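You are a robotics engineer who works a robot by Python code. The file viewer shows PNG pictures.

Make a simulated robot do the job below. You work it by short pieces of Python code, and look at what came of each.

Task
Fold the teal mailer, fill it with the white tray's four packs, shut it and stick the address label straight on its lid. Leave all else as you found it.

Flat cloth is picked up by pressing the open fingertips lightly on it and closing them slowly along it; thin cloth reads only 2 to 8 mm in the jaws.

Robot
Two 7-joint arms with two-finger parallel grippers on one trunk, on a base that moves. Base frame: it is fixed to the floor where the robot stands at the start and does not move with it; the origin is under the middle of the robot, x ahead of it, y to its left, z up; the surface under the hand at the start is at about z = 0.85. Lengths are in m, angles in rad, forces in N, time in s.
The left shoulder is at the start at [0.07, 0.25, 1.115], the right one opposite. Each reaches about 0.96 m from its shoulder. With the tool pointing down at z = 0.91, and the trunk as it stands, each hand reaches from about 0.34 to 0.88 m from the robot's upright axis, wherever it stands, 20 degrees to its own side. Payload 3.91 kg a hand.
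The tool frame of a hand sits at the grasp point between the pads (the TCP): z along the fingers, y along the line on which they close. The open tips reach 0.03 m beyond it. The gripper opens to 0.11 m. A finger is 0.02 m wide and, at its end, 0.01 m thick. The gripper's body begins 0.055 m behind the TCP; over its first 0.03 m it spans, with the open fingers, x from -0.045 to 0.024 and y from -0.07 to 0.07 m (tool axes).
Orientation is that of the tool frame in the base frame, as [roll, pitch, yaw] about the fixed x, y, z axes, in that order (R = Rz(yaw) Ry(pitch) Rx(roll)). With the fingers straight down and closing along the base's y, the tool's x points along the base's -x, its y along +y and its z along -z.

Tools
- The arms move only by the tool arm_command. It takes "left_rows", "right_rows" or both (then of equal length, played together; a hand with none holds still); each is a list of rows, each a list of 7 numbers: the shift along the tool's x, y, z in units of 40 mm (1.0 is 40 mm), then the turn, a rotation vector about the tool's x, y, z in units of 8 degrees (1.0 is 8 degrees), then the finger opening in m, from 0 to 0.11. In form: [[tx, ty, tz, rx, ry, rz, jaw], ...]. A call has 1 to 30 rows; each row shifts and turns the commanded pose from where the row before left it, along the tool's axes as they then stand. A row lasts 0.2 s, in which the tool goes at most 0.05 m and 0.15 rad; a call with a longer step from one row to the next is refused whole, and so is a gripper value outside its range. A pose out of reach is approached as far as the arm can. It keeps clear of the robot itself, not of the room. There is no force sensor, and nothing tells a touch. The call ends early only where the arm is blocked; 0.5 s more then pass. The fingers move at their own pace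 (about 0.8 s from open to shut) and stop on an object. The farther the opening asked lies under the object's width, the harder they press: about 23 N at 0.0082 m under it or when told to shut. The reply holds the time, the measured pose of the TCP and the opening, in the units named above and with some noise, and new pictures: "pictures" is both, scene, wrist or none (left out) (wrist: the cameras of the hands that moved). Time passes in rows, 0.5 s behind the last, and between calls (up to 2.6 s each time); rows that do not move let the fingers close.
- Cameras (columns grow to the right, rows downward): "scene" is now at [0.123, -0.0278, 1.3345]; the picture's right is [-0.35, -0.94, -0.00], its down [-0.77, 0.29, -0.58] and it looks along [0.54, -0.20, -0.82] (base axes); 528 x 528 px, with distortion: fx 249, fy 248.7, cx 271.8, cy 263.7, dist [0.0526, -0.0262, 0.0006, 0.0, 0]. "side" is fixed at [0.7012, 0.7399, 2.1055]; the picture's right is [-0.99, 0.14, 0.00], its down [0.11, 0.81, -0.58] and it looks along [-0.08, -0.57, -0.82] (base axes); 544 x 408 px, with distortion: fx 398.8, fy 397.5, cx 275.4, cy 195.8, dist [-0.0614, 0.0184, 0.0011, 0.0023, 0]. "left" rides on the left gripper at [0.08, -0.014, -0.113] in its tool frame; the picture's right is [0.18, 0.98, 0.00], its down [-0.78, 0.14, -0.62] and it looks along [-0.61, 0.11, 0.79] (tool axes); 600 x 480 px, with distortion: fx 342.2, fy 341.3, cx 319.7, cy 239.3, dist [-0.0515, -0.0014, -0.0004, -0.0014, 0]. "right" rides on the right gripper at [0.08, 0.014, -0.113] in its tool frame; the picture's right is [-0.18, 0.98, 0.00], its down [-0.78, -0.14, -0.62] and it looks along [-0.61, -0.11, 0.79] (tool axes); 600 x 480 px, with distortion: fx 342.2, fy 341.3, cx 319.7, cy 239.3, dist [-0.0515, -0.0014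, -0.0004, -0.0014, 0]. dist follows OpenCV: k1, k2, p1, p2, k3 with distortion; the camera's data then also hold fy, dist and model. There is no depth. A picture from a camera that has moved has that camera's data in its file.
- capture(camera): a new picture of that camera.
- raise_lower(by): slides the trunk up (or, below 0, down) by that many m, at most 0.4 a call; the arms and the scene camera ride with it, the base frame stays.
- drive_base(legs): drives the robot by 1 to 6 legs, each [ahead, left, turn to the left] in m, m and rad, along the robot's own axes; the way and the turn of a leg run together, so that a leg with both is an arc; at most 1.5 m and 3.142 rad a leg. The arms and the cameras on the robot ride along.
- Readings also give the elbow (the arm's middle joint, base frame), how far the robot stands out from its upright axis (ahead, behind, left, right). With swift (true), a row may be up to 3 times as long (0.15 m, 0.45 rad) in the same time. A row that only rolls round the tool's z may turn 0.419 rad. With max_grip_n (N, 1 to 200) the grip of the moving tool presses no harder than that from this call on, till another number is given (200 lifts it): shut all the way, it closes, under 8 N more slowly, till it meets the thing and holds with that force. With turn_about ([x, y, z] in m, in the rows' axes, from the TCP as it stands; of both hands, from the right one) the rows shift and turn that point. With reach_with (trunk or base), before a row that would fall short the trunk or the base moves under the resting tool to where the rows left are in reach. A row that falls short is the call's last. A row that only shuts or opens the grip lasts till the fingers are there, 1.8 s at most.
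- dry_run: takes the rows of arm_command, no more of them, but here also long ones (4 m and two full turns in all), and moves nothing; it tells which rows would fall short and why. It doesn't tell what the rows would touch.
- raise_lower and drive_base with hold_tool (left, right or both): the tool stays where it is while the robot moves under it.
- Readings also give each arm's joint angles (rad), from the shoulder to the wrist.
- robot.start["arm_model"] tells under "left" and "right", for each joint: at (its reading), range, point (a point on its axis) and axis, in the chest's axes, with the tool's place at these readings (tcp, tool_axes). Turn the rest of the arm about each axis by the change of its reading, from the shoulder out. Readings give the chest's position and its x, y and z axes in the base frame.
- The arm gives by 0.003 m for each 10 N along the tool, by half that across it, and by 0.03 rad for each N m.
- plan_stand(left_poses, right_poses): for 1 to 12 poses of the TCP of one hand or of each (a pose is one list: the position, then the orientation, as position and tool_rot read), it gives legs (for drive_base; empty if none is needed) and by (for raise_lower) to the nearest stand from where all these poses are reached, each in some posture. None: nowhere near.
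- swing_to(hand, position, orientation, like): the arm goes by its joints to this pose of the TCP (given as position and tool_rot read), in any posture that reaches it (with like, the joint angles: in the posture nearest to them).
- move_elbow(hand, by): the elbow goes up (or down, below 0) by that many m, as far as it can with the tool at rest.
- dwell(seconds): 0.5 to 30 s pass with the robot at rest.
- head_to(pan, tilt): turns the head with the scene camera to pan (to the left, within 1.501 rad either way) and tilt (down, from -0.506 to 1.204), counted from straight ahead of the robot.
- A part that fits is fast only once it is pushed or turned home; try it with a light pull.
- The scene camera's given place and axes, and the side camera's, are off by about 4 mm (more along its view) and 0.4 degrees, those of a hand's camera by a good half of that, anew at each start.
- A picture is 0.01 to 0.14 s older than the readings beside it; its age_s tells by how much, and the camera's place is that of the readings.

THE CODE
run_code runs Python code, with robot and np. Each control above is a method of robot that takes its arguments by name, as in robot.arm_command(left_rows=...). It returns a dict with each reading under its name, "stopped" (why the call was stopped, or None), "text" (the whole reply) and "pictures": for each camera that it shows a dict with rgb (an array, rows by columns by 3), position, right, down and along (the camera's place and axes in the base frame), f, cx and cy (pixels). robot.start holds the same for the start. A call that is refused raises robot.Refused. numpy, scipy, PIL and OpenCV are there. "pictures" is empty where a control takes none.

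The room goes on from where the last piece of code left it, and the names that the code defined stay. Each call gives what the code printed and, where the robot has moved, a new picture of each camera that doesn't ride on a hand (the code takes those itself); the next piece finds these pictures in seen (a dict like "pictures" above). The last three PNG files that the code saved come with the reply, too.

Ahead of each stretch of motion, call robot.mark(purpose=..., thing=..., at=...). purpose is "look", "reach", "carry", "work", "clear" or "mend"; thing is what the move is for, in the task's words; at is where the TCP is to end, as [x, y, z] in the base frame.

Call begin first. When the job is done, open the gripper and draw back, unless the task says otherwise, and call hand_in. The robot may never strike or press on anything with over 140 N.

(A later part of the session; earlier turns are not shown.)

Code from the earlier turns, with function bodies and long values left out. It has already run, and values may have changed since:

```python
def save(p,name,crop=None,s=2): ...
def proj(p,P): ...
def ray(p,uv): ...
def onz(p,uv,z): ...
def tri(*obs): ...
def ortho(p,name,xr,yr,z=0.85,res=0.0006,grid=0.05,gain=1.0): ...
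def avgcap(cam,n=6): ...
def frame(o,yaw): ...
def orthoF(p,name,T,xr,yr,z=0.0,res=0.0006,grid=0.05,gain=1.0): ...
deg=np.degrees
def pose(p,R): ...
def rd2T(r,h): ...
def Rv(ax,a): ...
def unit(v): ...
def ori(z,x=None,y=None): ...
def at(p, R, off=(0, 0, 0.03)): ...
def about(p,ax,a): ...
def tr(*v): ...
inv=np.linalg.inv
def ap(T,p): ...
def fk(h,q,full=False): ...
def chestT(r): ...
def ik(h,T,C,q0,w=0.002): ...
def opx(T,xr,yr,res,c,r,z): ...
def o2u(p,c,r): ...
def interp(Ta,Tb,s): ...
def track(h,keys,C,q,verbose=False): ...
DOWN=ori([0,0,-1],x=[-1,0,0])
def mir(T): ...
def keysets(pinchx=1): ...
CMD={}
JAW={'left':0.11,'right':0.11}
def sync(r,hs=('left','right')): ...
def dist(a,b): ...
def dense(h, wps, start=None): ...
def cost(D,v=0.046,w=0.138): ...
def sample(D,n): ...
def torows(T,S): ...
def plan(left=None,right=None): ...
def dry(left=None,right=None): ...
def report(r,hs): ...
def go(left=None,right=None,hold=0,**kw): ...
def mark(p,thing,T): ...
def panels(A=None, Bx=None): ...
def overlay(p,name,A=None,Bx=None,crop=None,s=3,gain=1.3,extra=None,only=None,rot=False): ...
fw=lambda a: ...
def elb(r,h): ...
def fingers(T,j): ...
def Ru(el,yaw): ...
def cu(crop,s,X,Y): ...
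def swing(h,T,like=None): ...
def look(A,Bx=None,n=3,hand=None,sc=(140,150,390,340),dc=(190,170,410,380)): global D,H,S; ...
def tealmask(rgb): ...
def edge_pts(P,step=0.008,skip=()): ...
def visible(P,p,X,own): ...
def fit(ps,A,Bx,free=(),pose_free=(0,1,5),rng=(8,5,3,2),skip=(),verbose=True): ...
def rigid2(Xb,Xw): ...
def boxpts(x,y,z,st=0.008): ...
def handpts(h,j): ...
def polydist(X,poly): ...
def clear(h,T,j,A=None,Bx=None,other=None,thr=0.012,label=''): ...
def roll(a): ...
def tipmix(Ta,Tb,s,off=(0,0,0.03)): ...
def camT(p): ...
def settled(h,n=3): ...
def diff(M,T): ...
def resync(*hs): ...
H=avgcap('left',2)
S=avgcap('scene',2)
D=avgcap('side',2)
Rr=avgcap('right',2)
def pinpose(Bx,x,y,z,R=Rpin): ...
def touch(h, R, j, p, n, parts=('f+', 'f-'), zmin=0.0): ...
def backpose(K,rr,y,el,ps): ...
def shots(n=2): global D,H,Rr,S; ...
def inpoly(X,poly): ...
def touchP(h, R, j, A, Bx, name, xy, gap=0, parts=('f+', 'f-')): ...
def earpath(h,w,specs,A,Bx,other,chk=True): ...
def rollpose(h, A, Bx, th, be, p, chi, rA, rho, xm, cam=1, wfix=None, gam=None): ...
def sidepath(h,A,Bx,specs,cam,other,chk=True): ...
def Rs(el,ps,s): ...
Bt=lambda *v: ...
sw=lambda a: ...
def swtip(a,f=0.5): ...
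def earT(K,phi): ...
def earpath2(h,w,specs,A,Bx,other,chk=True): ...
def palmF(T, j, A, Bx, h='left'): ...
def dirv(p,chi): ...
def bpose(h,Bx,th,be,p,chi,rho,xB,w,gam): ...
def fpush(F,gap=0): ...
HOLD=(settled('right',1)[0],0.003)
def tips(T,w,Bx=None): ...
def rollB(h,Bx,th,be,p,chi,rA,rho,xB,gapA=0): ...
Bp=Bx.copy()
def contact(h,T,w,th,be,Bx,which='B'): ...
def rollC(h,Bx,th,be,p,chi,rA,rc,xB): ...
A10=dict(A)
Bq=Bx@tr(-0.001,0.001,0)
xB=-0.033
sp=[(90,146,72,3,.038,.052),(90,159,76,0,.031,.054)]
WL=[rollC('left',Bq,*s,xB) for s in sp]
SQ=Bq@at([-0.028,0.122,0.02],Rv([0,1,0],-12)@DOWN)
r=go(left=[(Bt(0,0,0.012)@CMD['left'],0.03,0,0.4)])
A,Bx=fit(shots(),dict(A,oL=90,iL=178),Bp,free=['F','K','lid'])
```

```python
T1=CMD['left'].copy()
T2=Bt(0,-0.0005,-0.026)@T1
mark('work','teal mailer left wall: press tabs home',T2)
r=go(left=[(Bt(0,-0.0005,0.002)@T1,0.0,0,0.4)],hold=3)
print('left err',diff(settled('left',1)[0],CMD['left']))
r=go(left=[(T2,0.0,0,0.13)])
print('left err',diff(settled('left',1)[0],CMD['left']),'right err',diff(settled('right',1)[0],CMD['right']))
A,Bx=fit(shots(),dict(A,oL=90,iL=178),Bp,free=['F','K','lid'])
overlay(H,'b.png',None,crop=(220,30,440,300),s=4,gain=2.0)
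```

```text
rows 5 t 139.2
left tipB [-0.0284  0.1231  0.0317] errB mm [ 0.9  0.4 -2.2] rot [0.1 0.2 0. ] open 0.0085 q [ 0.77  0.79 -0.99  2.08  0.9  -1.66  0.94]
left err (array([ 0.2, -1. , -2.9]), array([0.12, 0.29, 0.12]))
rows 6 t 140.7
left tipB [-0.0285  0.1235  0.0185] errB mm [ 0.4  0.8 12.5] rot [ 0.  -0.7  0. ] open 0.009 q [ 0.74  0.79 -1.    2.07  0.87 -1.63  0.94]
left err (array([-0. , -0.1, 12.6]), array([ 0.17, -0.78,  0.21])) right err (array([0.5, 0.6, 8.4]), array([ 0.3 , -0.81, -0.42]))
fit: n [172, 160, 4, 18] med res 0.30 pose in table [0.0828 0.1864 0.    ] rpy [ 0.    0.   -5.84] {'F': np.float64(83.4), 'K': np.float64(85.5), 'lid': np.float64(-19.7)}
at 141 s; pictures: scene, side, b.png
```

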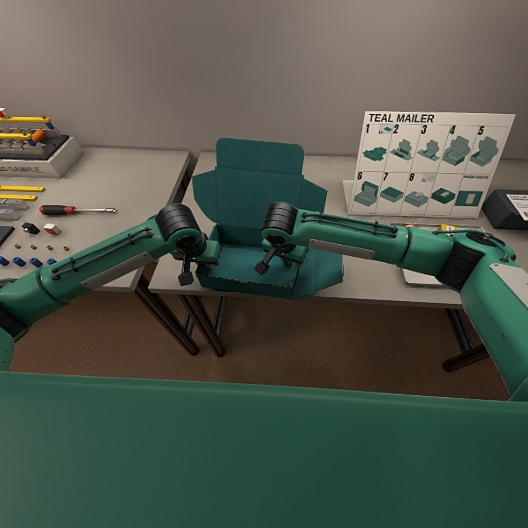

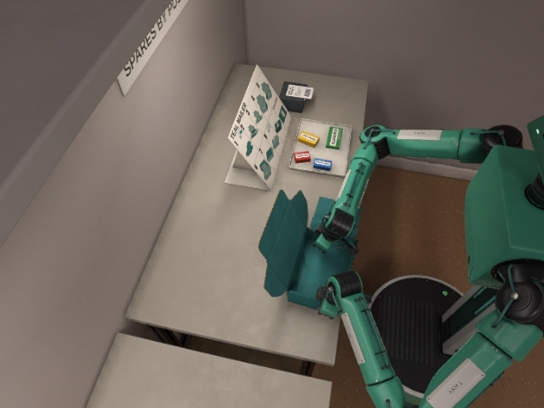

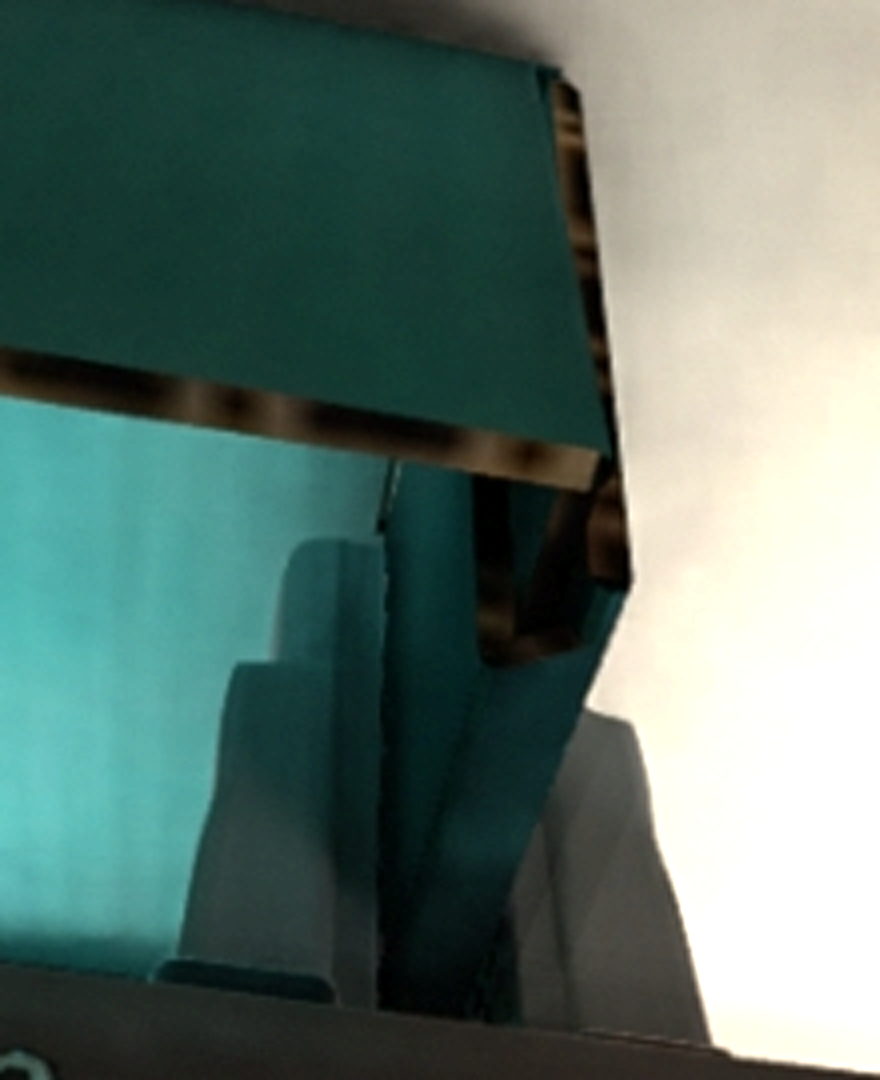

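```python
r=go(left=[(Bt(0,0,0.0125)@CMD['left'],0.022,0,0.4)],hold=1)
print('left err',diff(settled('left',1)[0],CMD['left']))
A,Bx=fit(shots(),dict(A,oL=90,iL=178),Bp,free=['F','K','lid'])
overlay(H,'b.png',None,crop=(220,30,440,300),s=4,gain=2.0)
```

```text
rows 2 t 141.4
left tipB [-0.0293  0.1218  0.0175] errB mm [ 0.1 -0.8 -0.9] rot [-0.2  0.2  0.1] open 0.022 q [ 0.74  0.78 -0.99  2.07  0.88 -1.64  0.94]
left err (array([-1.6, -2. , -0.4]), array([-0.12,  0.26,  0.16]))
fit: n [171, 153, 14, 17] med res 0.29 pose in table [0.0827 0.1859 0.    ] rpy [ 0.    0.   -5.74] {'F': np.float64(83.5), 'K': np.float64(85.4), 'lid': np.float64(-19.7)}
at 141 s; pictures: scene, side, b.png
```

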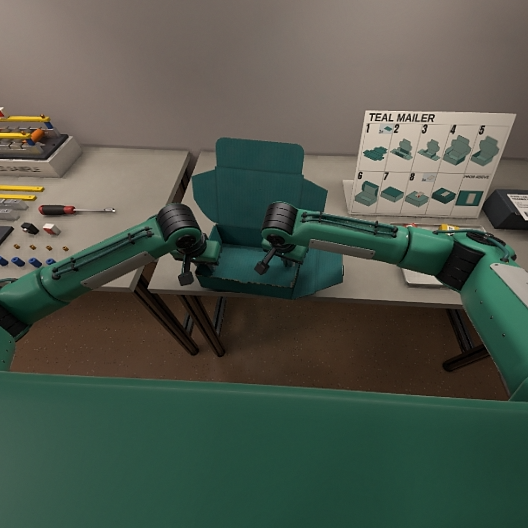

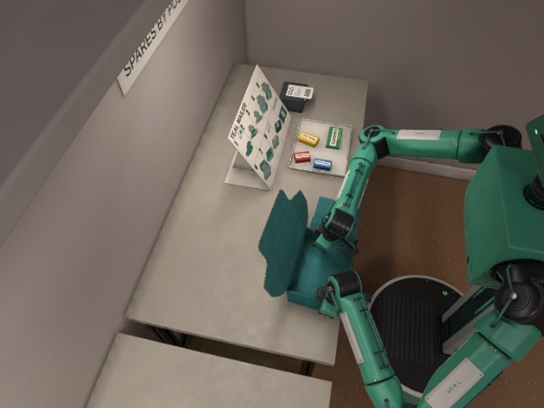

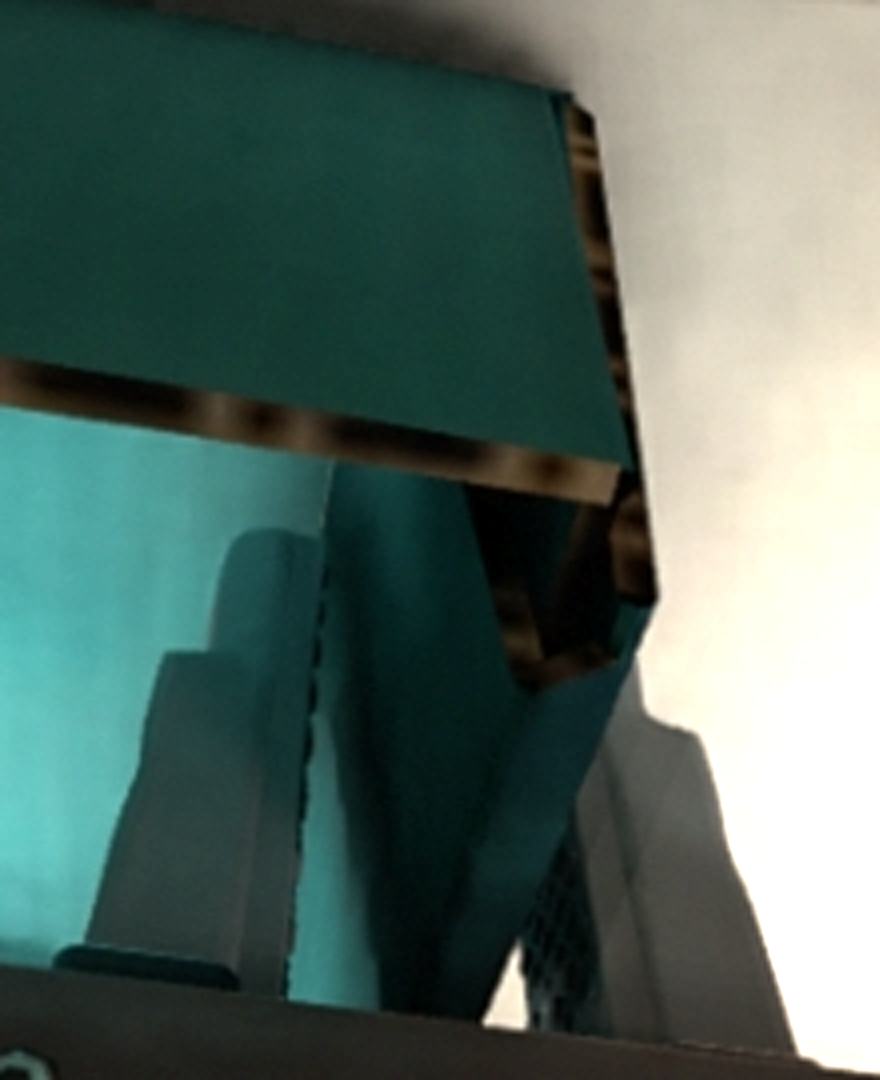

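```python
Bp=Bx.copy();B=Bp.copy();A11=dict(A,eFR=78,oR=45,iR=0,iL=168)
def dn(yaw,lean): return Rv([0,0,1],yaw)@Rv([0,1,0],-lean)@DOWN
cur=inv(Bp)@settled('right',1)[0];print(ap(cur,[0,0,.03]),deg(np.arctan2(-cur[1,0],-cur[0,0])),cur[:3,2])
PW=[(Bp@at([0.033,-0.098,0.022],dn(-28,15)),0.014,0.4,0.5),(Bp@at([0.028,-0.113,0.038],dn(-12,17)),0.032,0.45,0.5),(Bp@at([0.012,-0.128,0.042],dn(0,20)),0.038,0.45,0.5),(Bp@at([0.004,-0.126,0.032],dn(0,20)),0.026,0.4,0.4),(Bp@at([0.005,-0.1225,0.025],dn(0,20)),0.008,0,0.3)]
LH=(settled('left',1)[0],0.022)
for w,ph in zip(PW,(118,102,92,92,90)): clear('right',w[0],w[1],dict(A11,eKR=ph),Bp,LH,thr=0.006,label=ph)
dry(right=PW)
mark('reach','teal mailer right ears',PW[-1][0])
r=go(right=PW)
print('right err',diff(settled('right',1)[0],CMD['right']))
A,Bx=fit(shots(),dict(A11,eKR=90,eFR=88),Bp,free=['F','K','lid','oR'])
overlay(Rr,'c.png',A,Bx,crop=(100,0,550,320),s=2.4,gain=1.8,only=['eKR','eFR','F','K','base'])
```

```text
[ 0.0327 -0.1024  0.0051] -16.046414843616592 [ 0.2284 -0.1157 -0.9667]
118 f+/eKR 2
102 
92 f-/oR 2
92 f+/eKR 5, f-/eFR -0, f-/oR 1
90 f+/eKR 2, f-/eFR -1, f-/eKR 3, f-/oR 5
dry n=9: every row is in reach
rows 9 t 144.3
right tipB [ 0.0032 -0.1255  0.0232] errB mm [-1.6 -3.  -1.7] rot [-0.2  0.3  0.3] open 0.008 q [ 1.14  0.44 -1.52  1.97  0.82 -1.61  1.6 ]
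right err (array([-2.1, -1.1, -2. ]), array([-0.13,  0.42,  0.5 ]))
fit: n [151, 166, 5, 23] med res 0.24 pose in table [0.0846 0.1907 0.    ] rpy [ 0.   0.  -5.6] {'F': np.float64(81.6), 'K': np.float64(85.8), 'lid': np.float64(-20.0), 'oR': np.float64(40.0)}
at 144 s; pictures: scene, side, c.png
```

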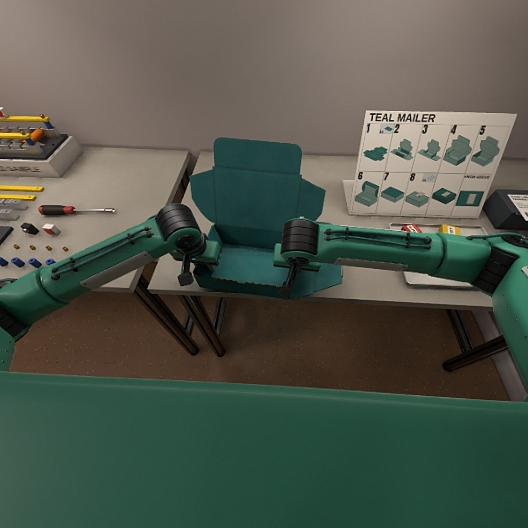

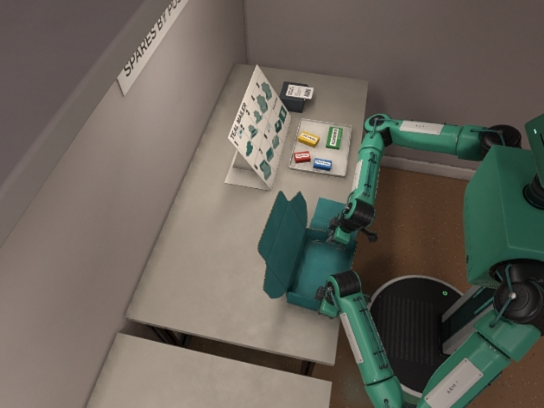

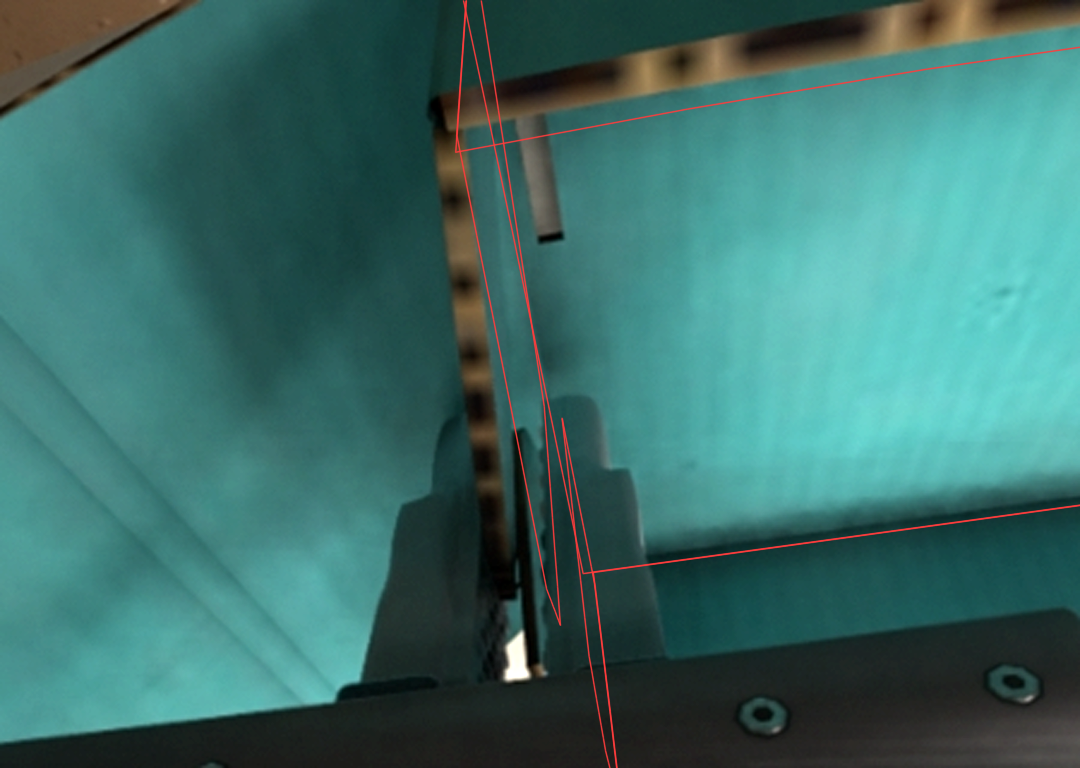

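```python
import inspect
pics=shots()
print(CMD['left'][:3,3],CMD['right'][:3,3],JAW)
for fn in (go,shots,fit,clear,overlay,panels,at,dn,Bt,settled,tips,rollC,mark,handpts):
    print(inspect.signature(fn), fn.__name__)
print(A,Bx)
save(S,'s.png',None,2)
save(H,'h.png',None,1.5)
save(Rr,'r.png',None,1.5)
```

```text
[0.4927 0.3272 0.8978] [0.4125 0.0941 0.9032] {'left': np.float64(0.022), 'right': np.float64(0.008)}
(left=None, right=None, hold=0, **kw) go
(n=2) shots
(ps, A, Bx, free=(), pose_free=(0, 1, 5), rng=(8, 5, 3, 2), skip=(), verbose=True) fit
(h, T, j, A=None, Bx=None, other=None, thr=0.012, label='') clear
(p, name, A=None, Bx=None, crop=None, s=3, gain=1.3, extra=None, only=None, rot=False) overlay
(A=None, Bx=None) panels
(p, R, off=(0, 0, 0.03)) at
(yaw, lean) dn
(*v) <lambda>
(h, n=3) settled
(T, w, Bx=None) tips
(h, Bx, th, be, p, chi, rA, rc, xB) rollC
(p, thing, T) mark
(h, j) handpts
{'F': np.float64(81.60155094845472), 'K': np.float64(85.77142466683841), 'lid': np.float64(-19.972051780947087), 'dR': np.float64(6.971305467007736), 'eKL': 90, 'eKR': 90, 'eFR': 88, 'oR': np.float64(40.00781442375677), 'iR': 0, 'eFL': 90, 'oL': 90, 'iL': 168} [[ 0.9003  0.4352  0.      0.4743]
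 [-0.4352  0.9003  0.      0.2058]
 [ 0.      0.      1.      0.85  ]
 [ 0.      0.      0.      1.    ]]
at 144 s; pictures: s.png, h.png, r.png
```

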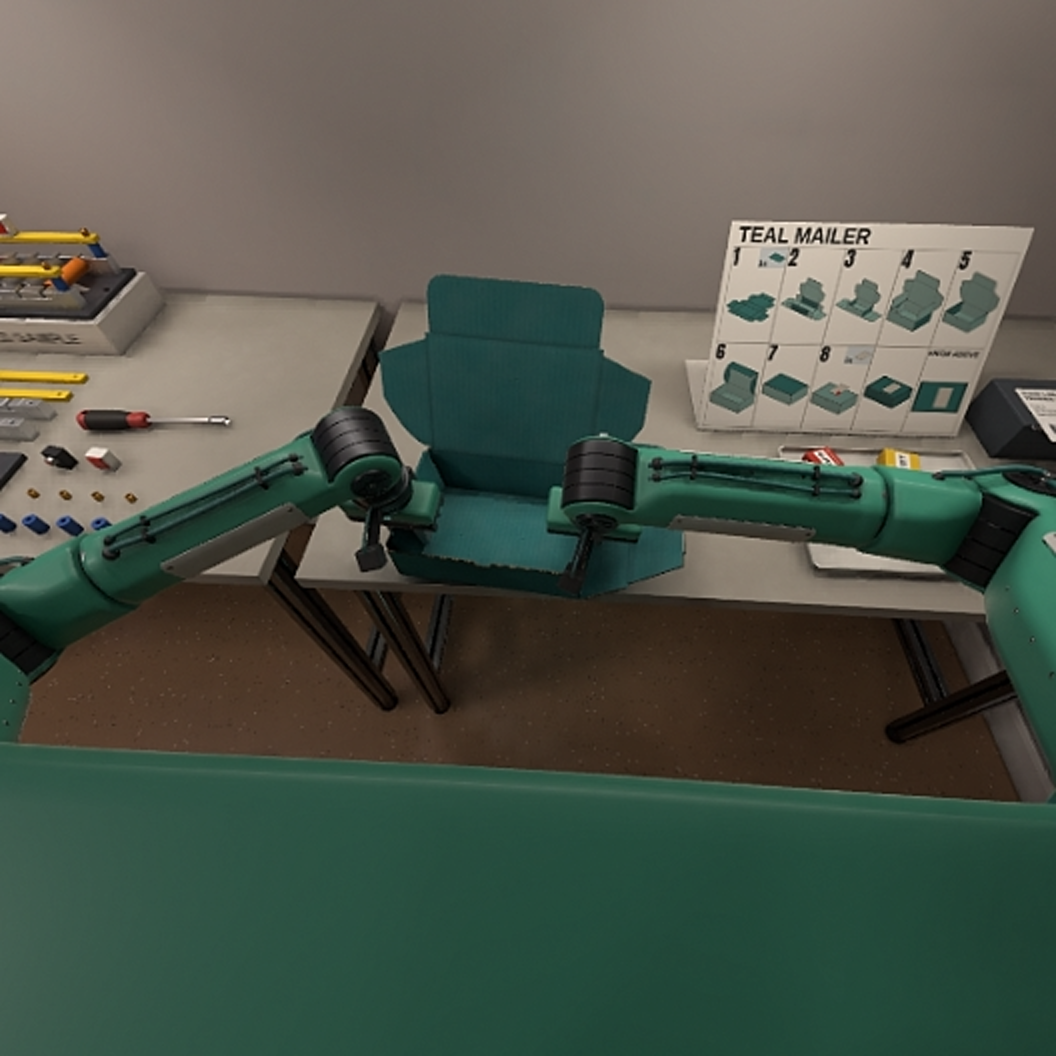

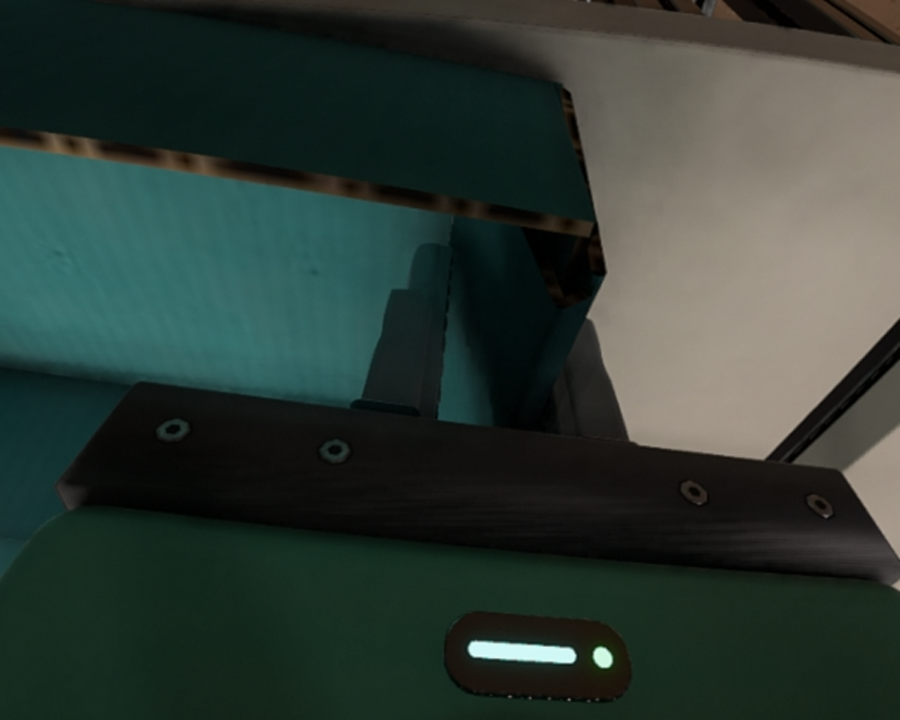

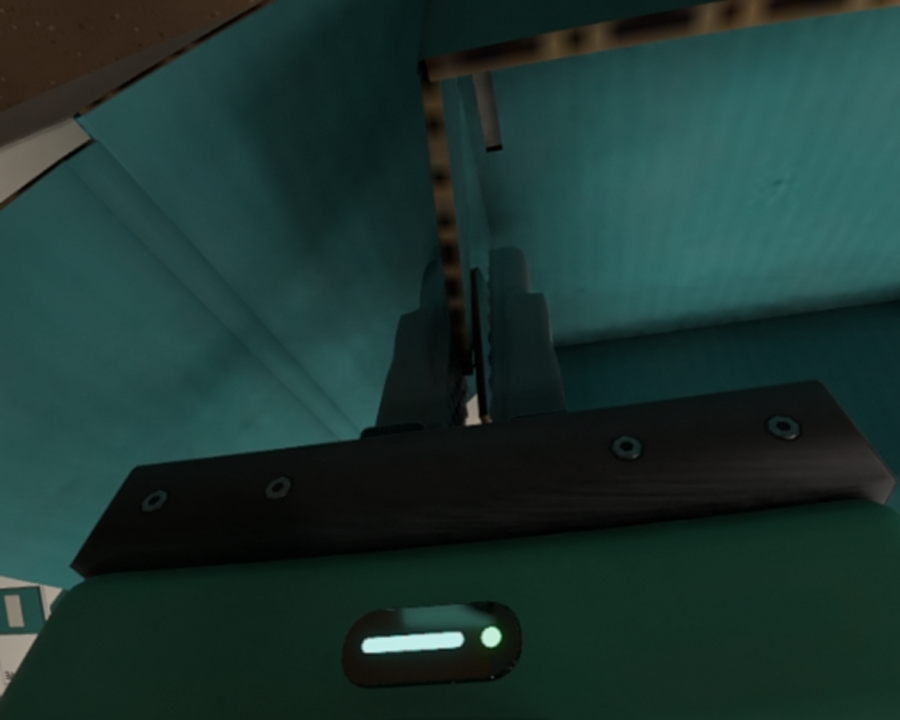

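```python
save(D,'d.png',(150,120,400,330),4)
```

```text
at 144 s; pictures: d.png
```

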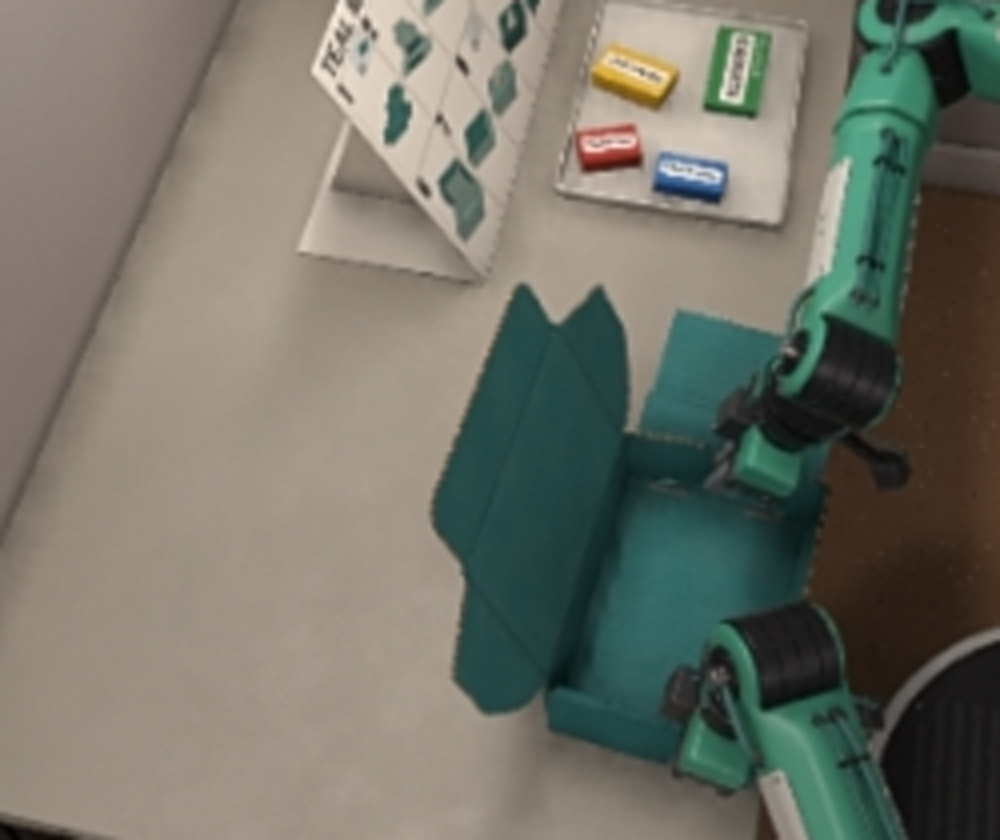

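```python
T0=CMD['right'].copy()
T1=tr(0,0,-0.014)@T0
mark('work','teal mailer: pull front and back walls upright by their ears',T1)
r=go(right=[(T0,0.0,0,1)])
r=go(right=[(T1,0.0,0,0.15)],hold=1)
pics=shots()
A2,B2=fit(pics[:2],A,Bx,free=['F','K','lid','oR','dR'])
print(tips(settled('right',1)[0],0.003,Bx))
save(H,'h.png',None,1.5)
save(Rr,'r.png',None,1.5)
overlay(S,'s.png',A2,B2,(170,120,370,320),5,1.5)
```

```text
rows 1 t 144.9
right tipB [ 0.0033 -0.1257  0.0231] errB mm [-1.5 -3.  -1.8] rot [-0.5  0.3  0.2] open 0.003 q [ 1.14  0.44 -1.52  1.97  0.82 -1.61  1.6 ]
rows 5 t 146.0
right tipB [ 0.0053 -0.1233  0.0187] errB mm [ 0.6 -0.8  7.8] rot [-0.1  0.7  0. ] open 0.0032 q [ 1.13  0.44 -1.52  1.95  0.82 -1.6   1.59]
fit: n [157, 163] med res 0.27 pose in table [0.0834 0.1897 0.    ] rpy [ 0.    0.   -5.48] {'F': np.float64(85.7), 'K': np.float64(87.4), 'lid': np.float64(-18.4), 'oR': np.float64(37.4), 'dR': np.float64(6.9)}
[[ 0.0018 -0.1207  0.018 ]
 [ 0.0018 -0.1337  0.018 ]]
at 146 s; pictures: scene, side, h.png, r.png, s.png
```

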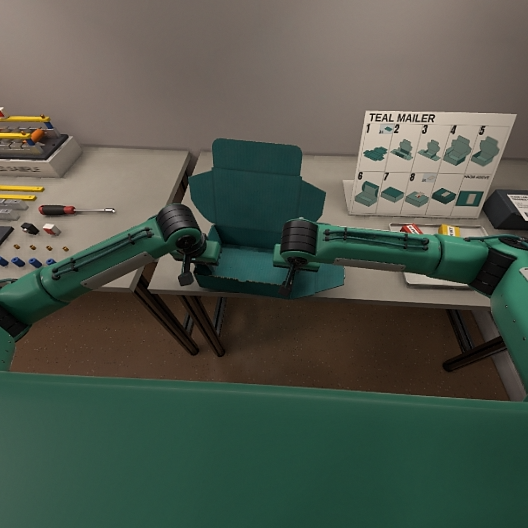

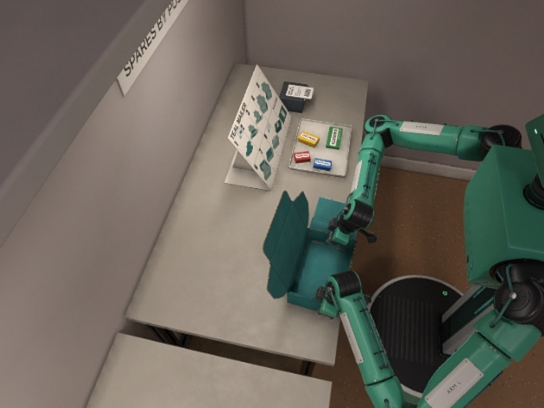

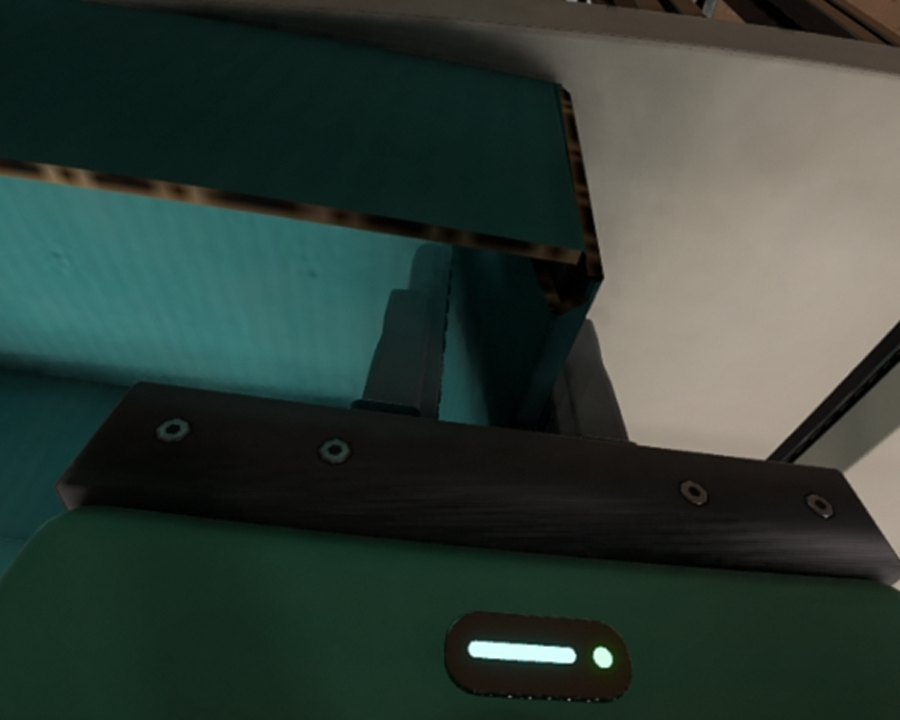

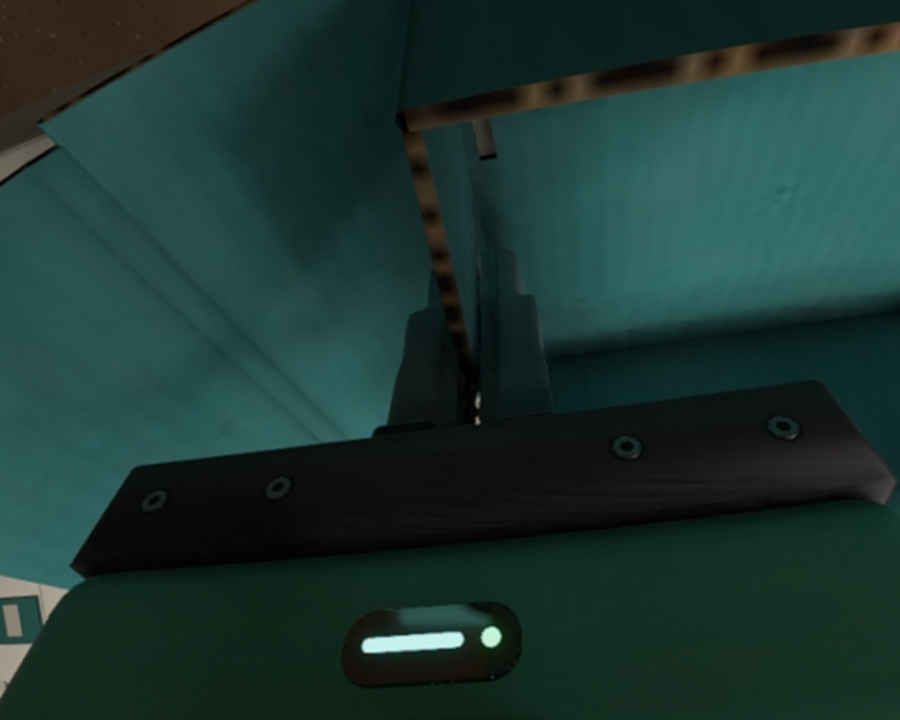

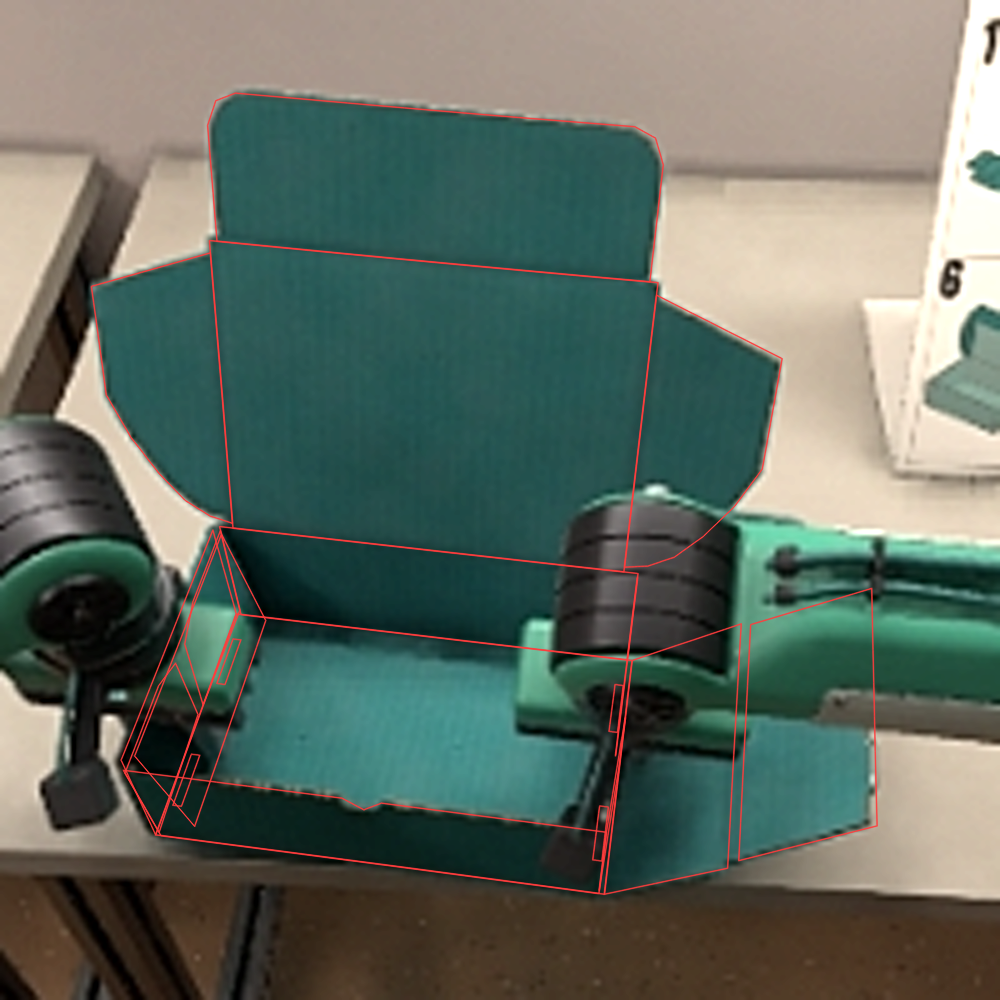

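```python
Hh=avgcap('left',4)
A3=dict(A2)
overlay(Hh,'h.png',None,B2,(300,30,460,230),6,2.6)
overlay(Hh,'h2.png',A3,B2,(300,30,460,230),6,2.6,only=['F','oL','iL','eFL','base'])
Rh=avgcap('right',4)
overlay(Rh,'r.png',A3,B2,(150,0,450,300),3,2.0,only=['F','oR','eFR','eKR','base','slotR1','slotR-1','K'])
print(tips(settled('left',1)[0],0.022,B2), tips(CMD['left'],0.022,B2))
```

```text
[[-0.0304  0.1329  0.0161]
 [-0.0306  0.1009  0.0162]] [[-0.0286  0.1345  0.0185]
 [-0.0288  0.1025  0.0185]]
at 146 s; pictures: h.png, h2.png, r.png
```

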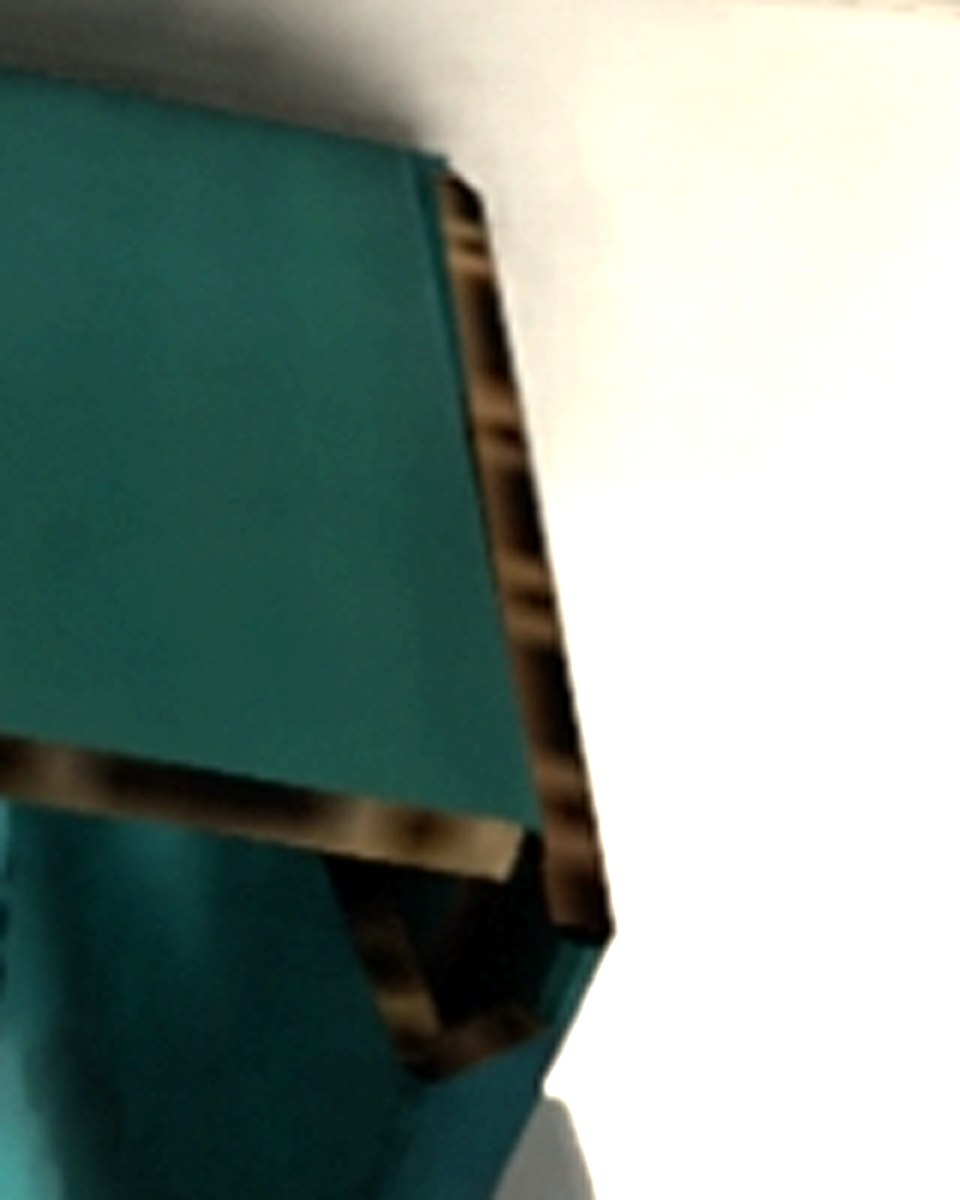

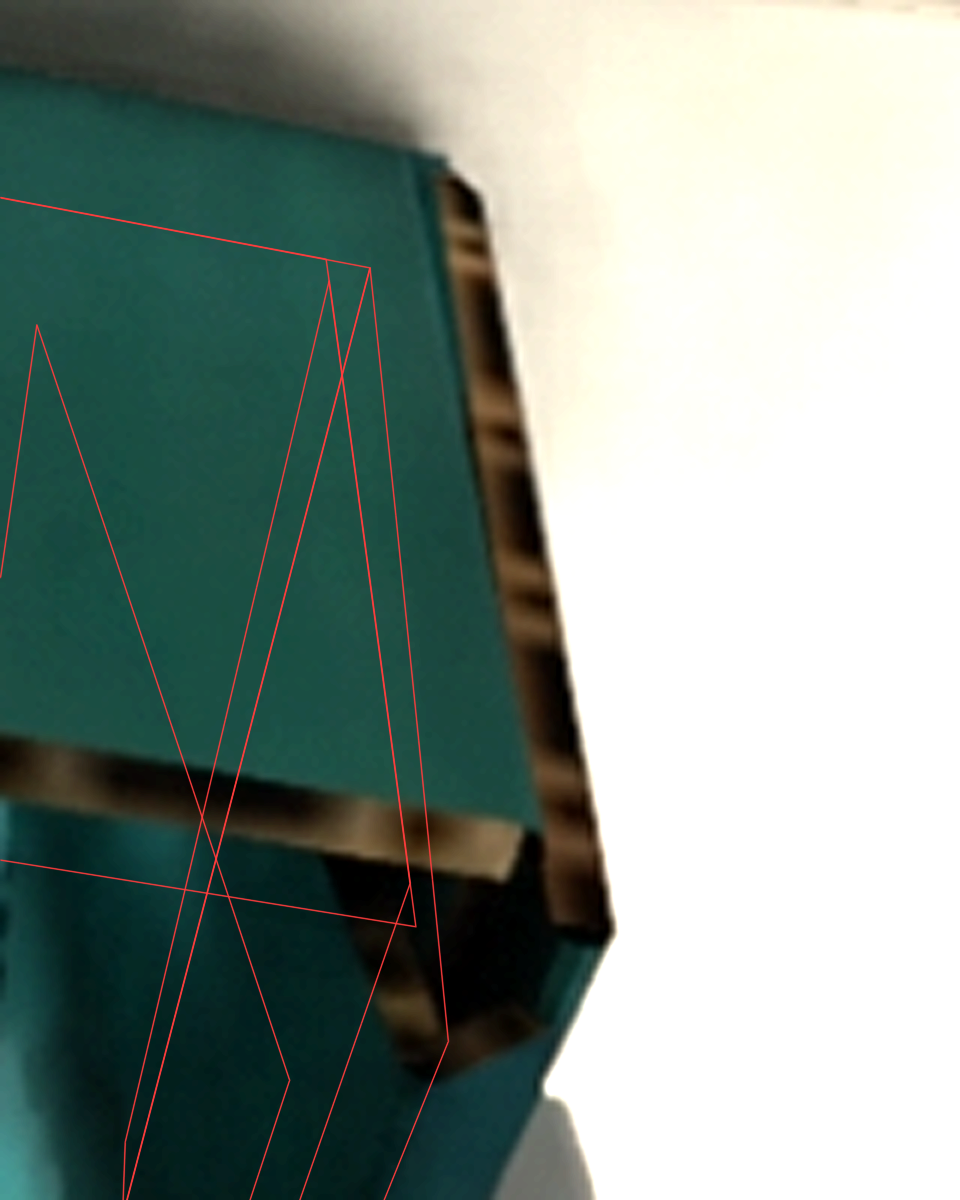

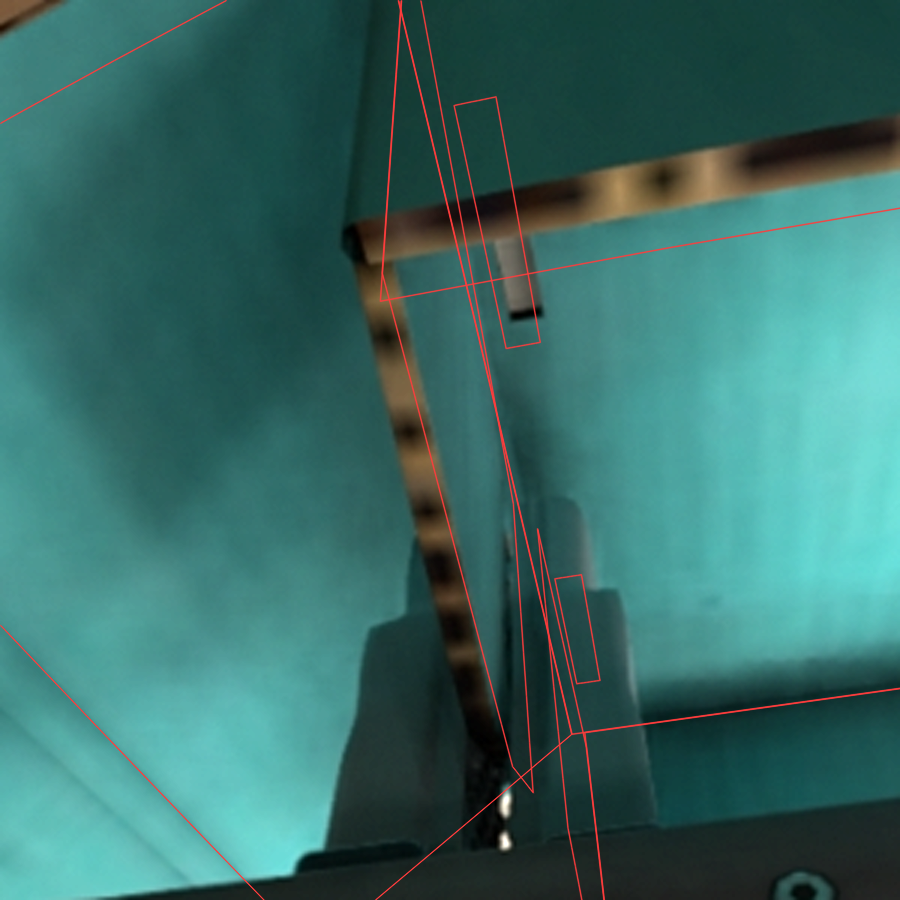

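```python
T1=tr(0,0,-0.005)@CMD['right']
r=go(right=[(T1,0.0,0,0.15)])
TL=CMD['left'].copy();TL1=tr(0,0,-0.014)@TL
mark('work','teal mailer: press the left inner wall home',TL1)
r=go(left=[(TL,0.0,0,1)])
Ha=avgcap('left',3)
r=go(left=[(TL1,0.0,0,0.2)],hold=1)
pics=shots()
A2,B2=fit(pics[:2],A2,B2,free=['F','K','lid','oR','dR'])
print(tips(settled('right',1)[0],0.003,B2),tips(settled('left',1)[0],0.009,B2))
overlay(Ha,'h0.png',None,B2,(280,30,460,290),4,2.6)
overlay(H,'h.png',None,B2,(280,30,460,290),4,2.6)
overlay(Rr,'r.png',None,B2,(150,0,450,300),3,2.0)
```

```text
rows 1 t 146.8
right tipB [ 0.0051 -0.1222  0.0144] errB mm [0.3 0.3 8.5] rot [-0.   0.6  0.1] open 0.0033 q [ 1.14  0.44 -1.54  1.95  0.81 -1.58  1.6 ]
rows 1 t 147.4
left tipB [-0.0296  0.1234  0.0163] errB mm [-0.8  1.  -2.2] rot [ 0.4 -0.1  0.5] open 0.0086 q [ 0.74  0.79 -1.    2.07  0.87 -1.64  0.94]
rows 3 t 148.5
left tipB [-0.0297  0.1237  0.0146] errB mm [-0.9  1.5 10.1] rot [ 0.1 -0.2  0.3] open 0.0084 q [ 0.74  0.79 -1.    2.06  0.87 -1.63  0.93]
fit: n [154, 158] med res 0.27 pose in table [0.0819 0.1866 0.    ] rpy [ 0.    0.   -5.35] {'F': np.float64(88.0), 'K': np.float64(90.3), 'lid': np.float64(-18.6), 'oR': np.float64(35.3), 'dR': np.float64(6.9)}
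[[ 0.0056 -0.1154  0.0134]
 [ 0.0056 -0.1284  0.0134]] [[-0.0275  0.1327  0.0138]
 [-0.0276  0.1137  0.0138]]
at 149 s; pictures: scene, side, h0.png, h.png, r.png
```

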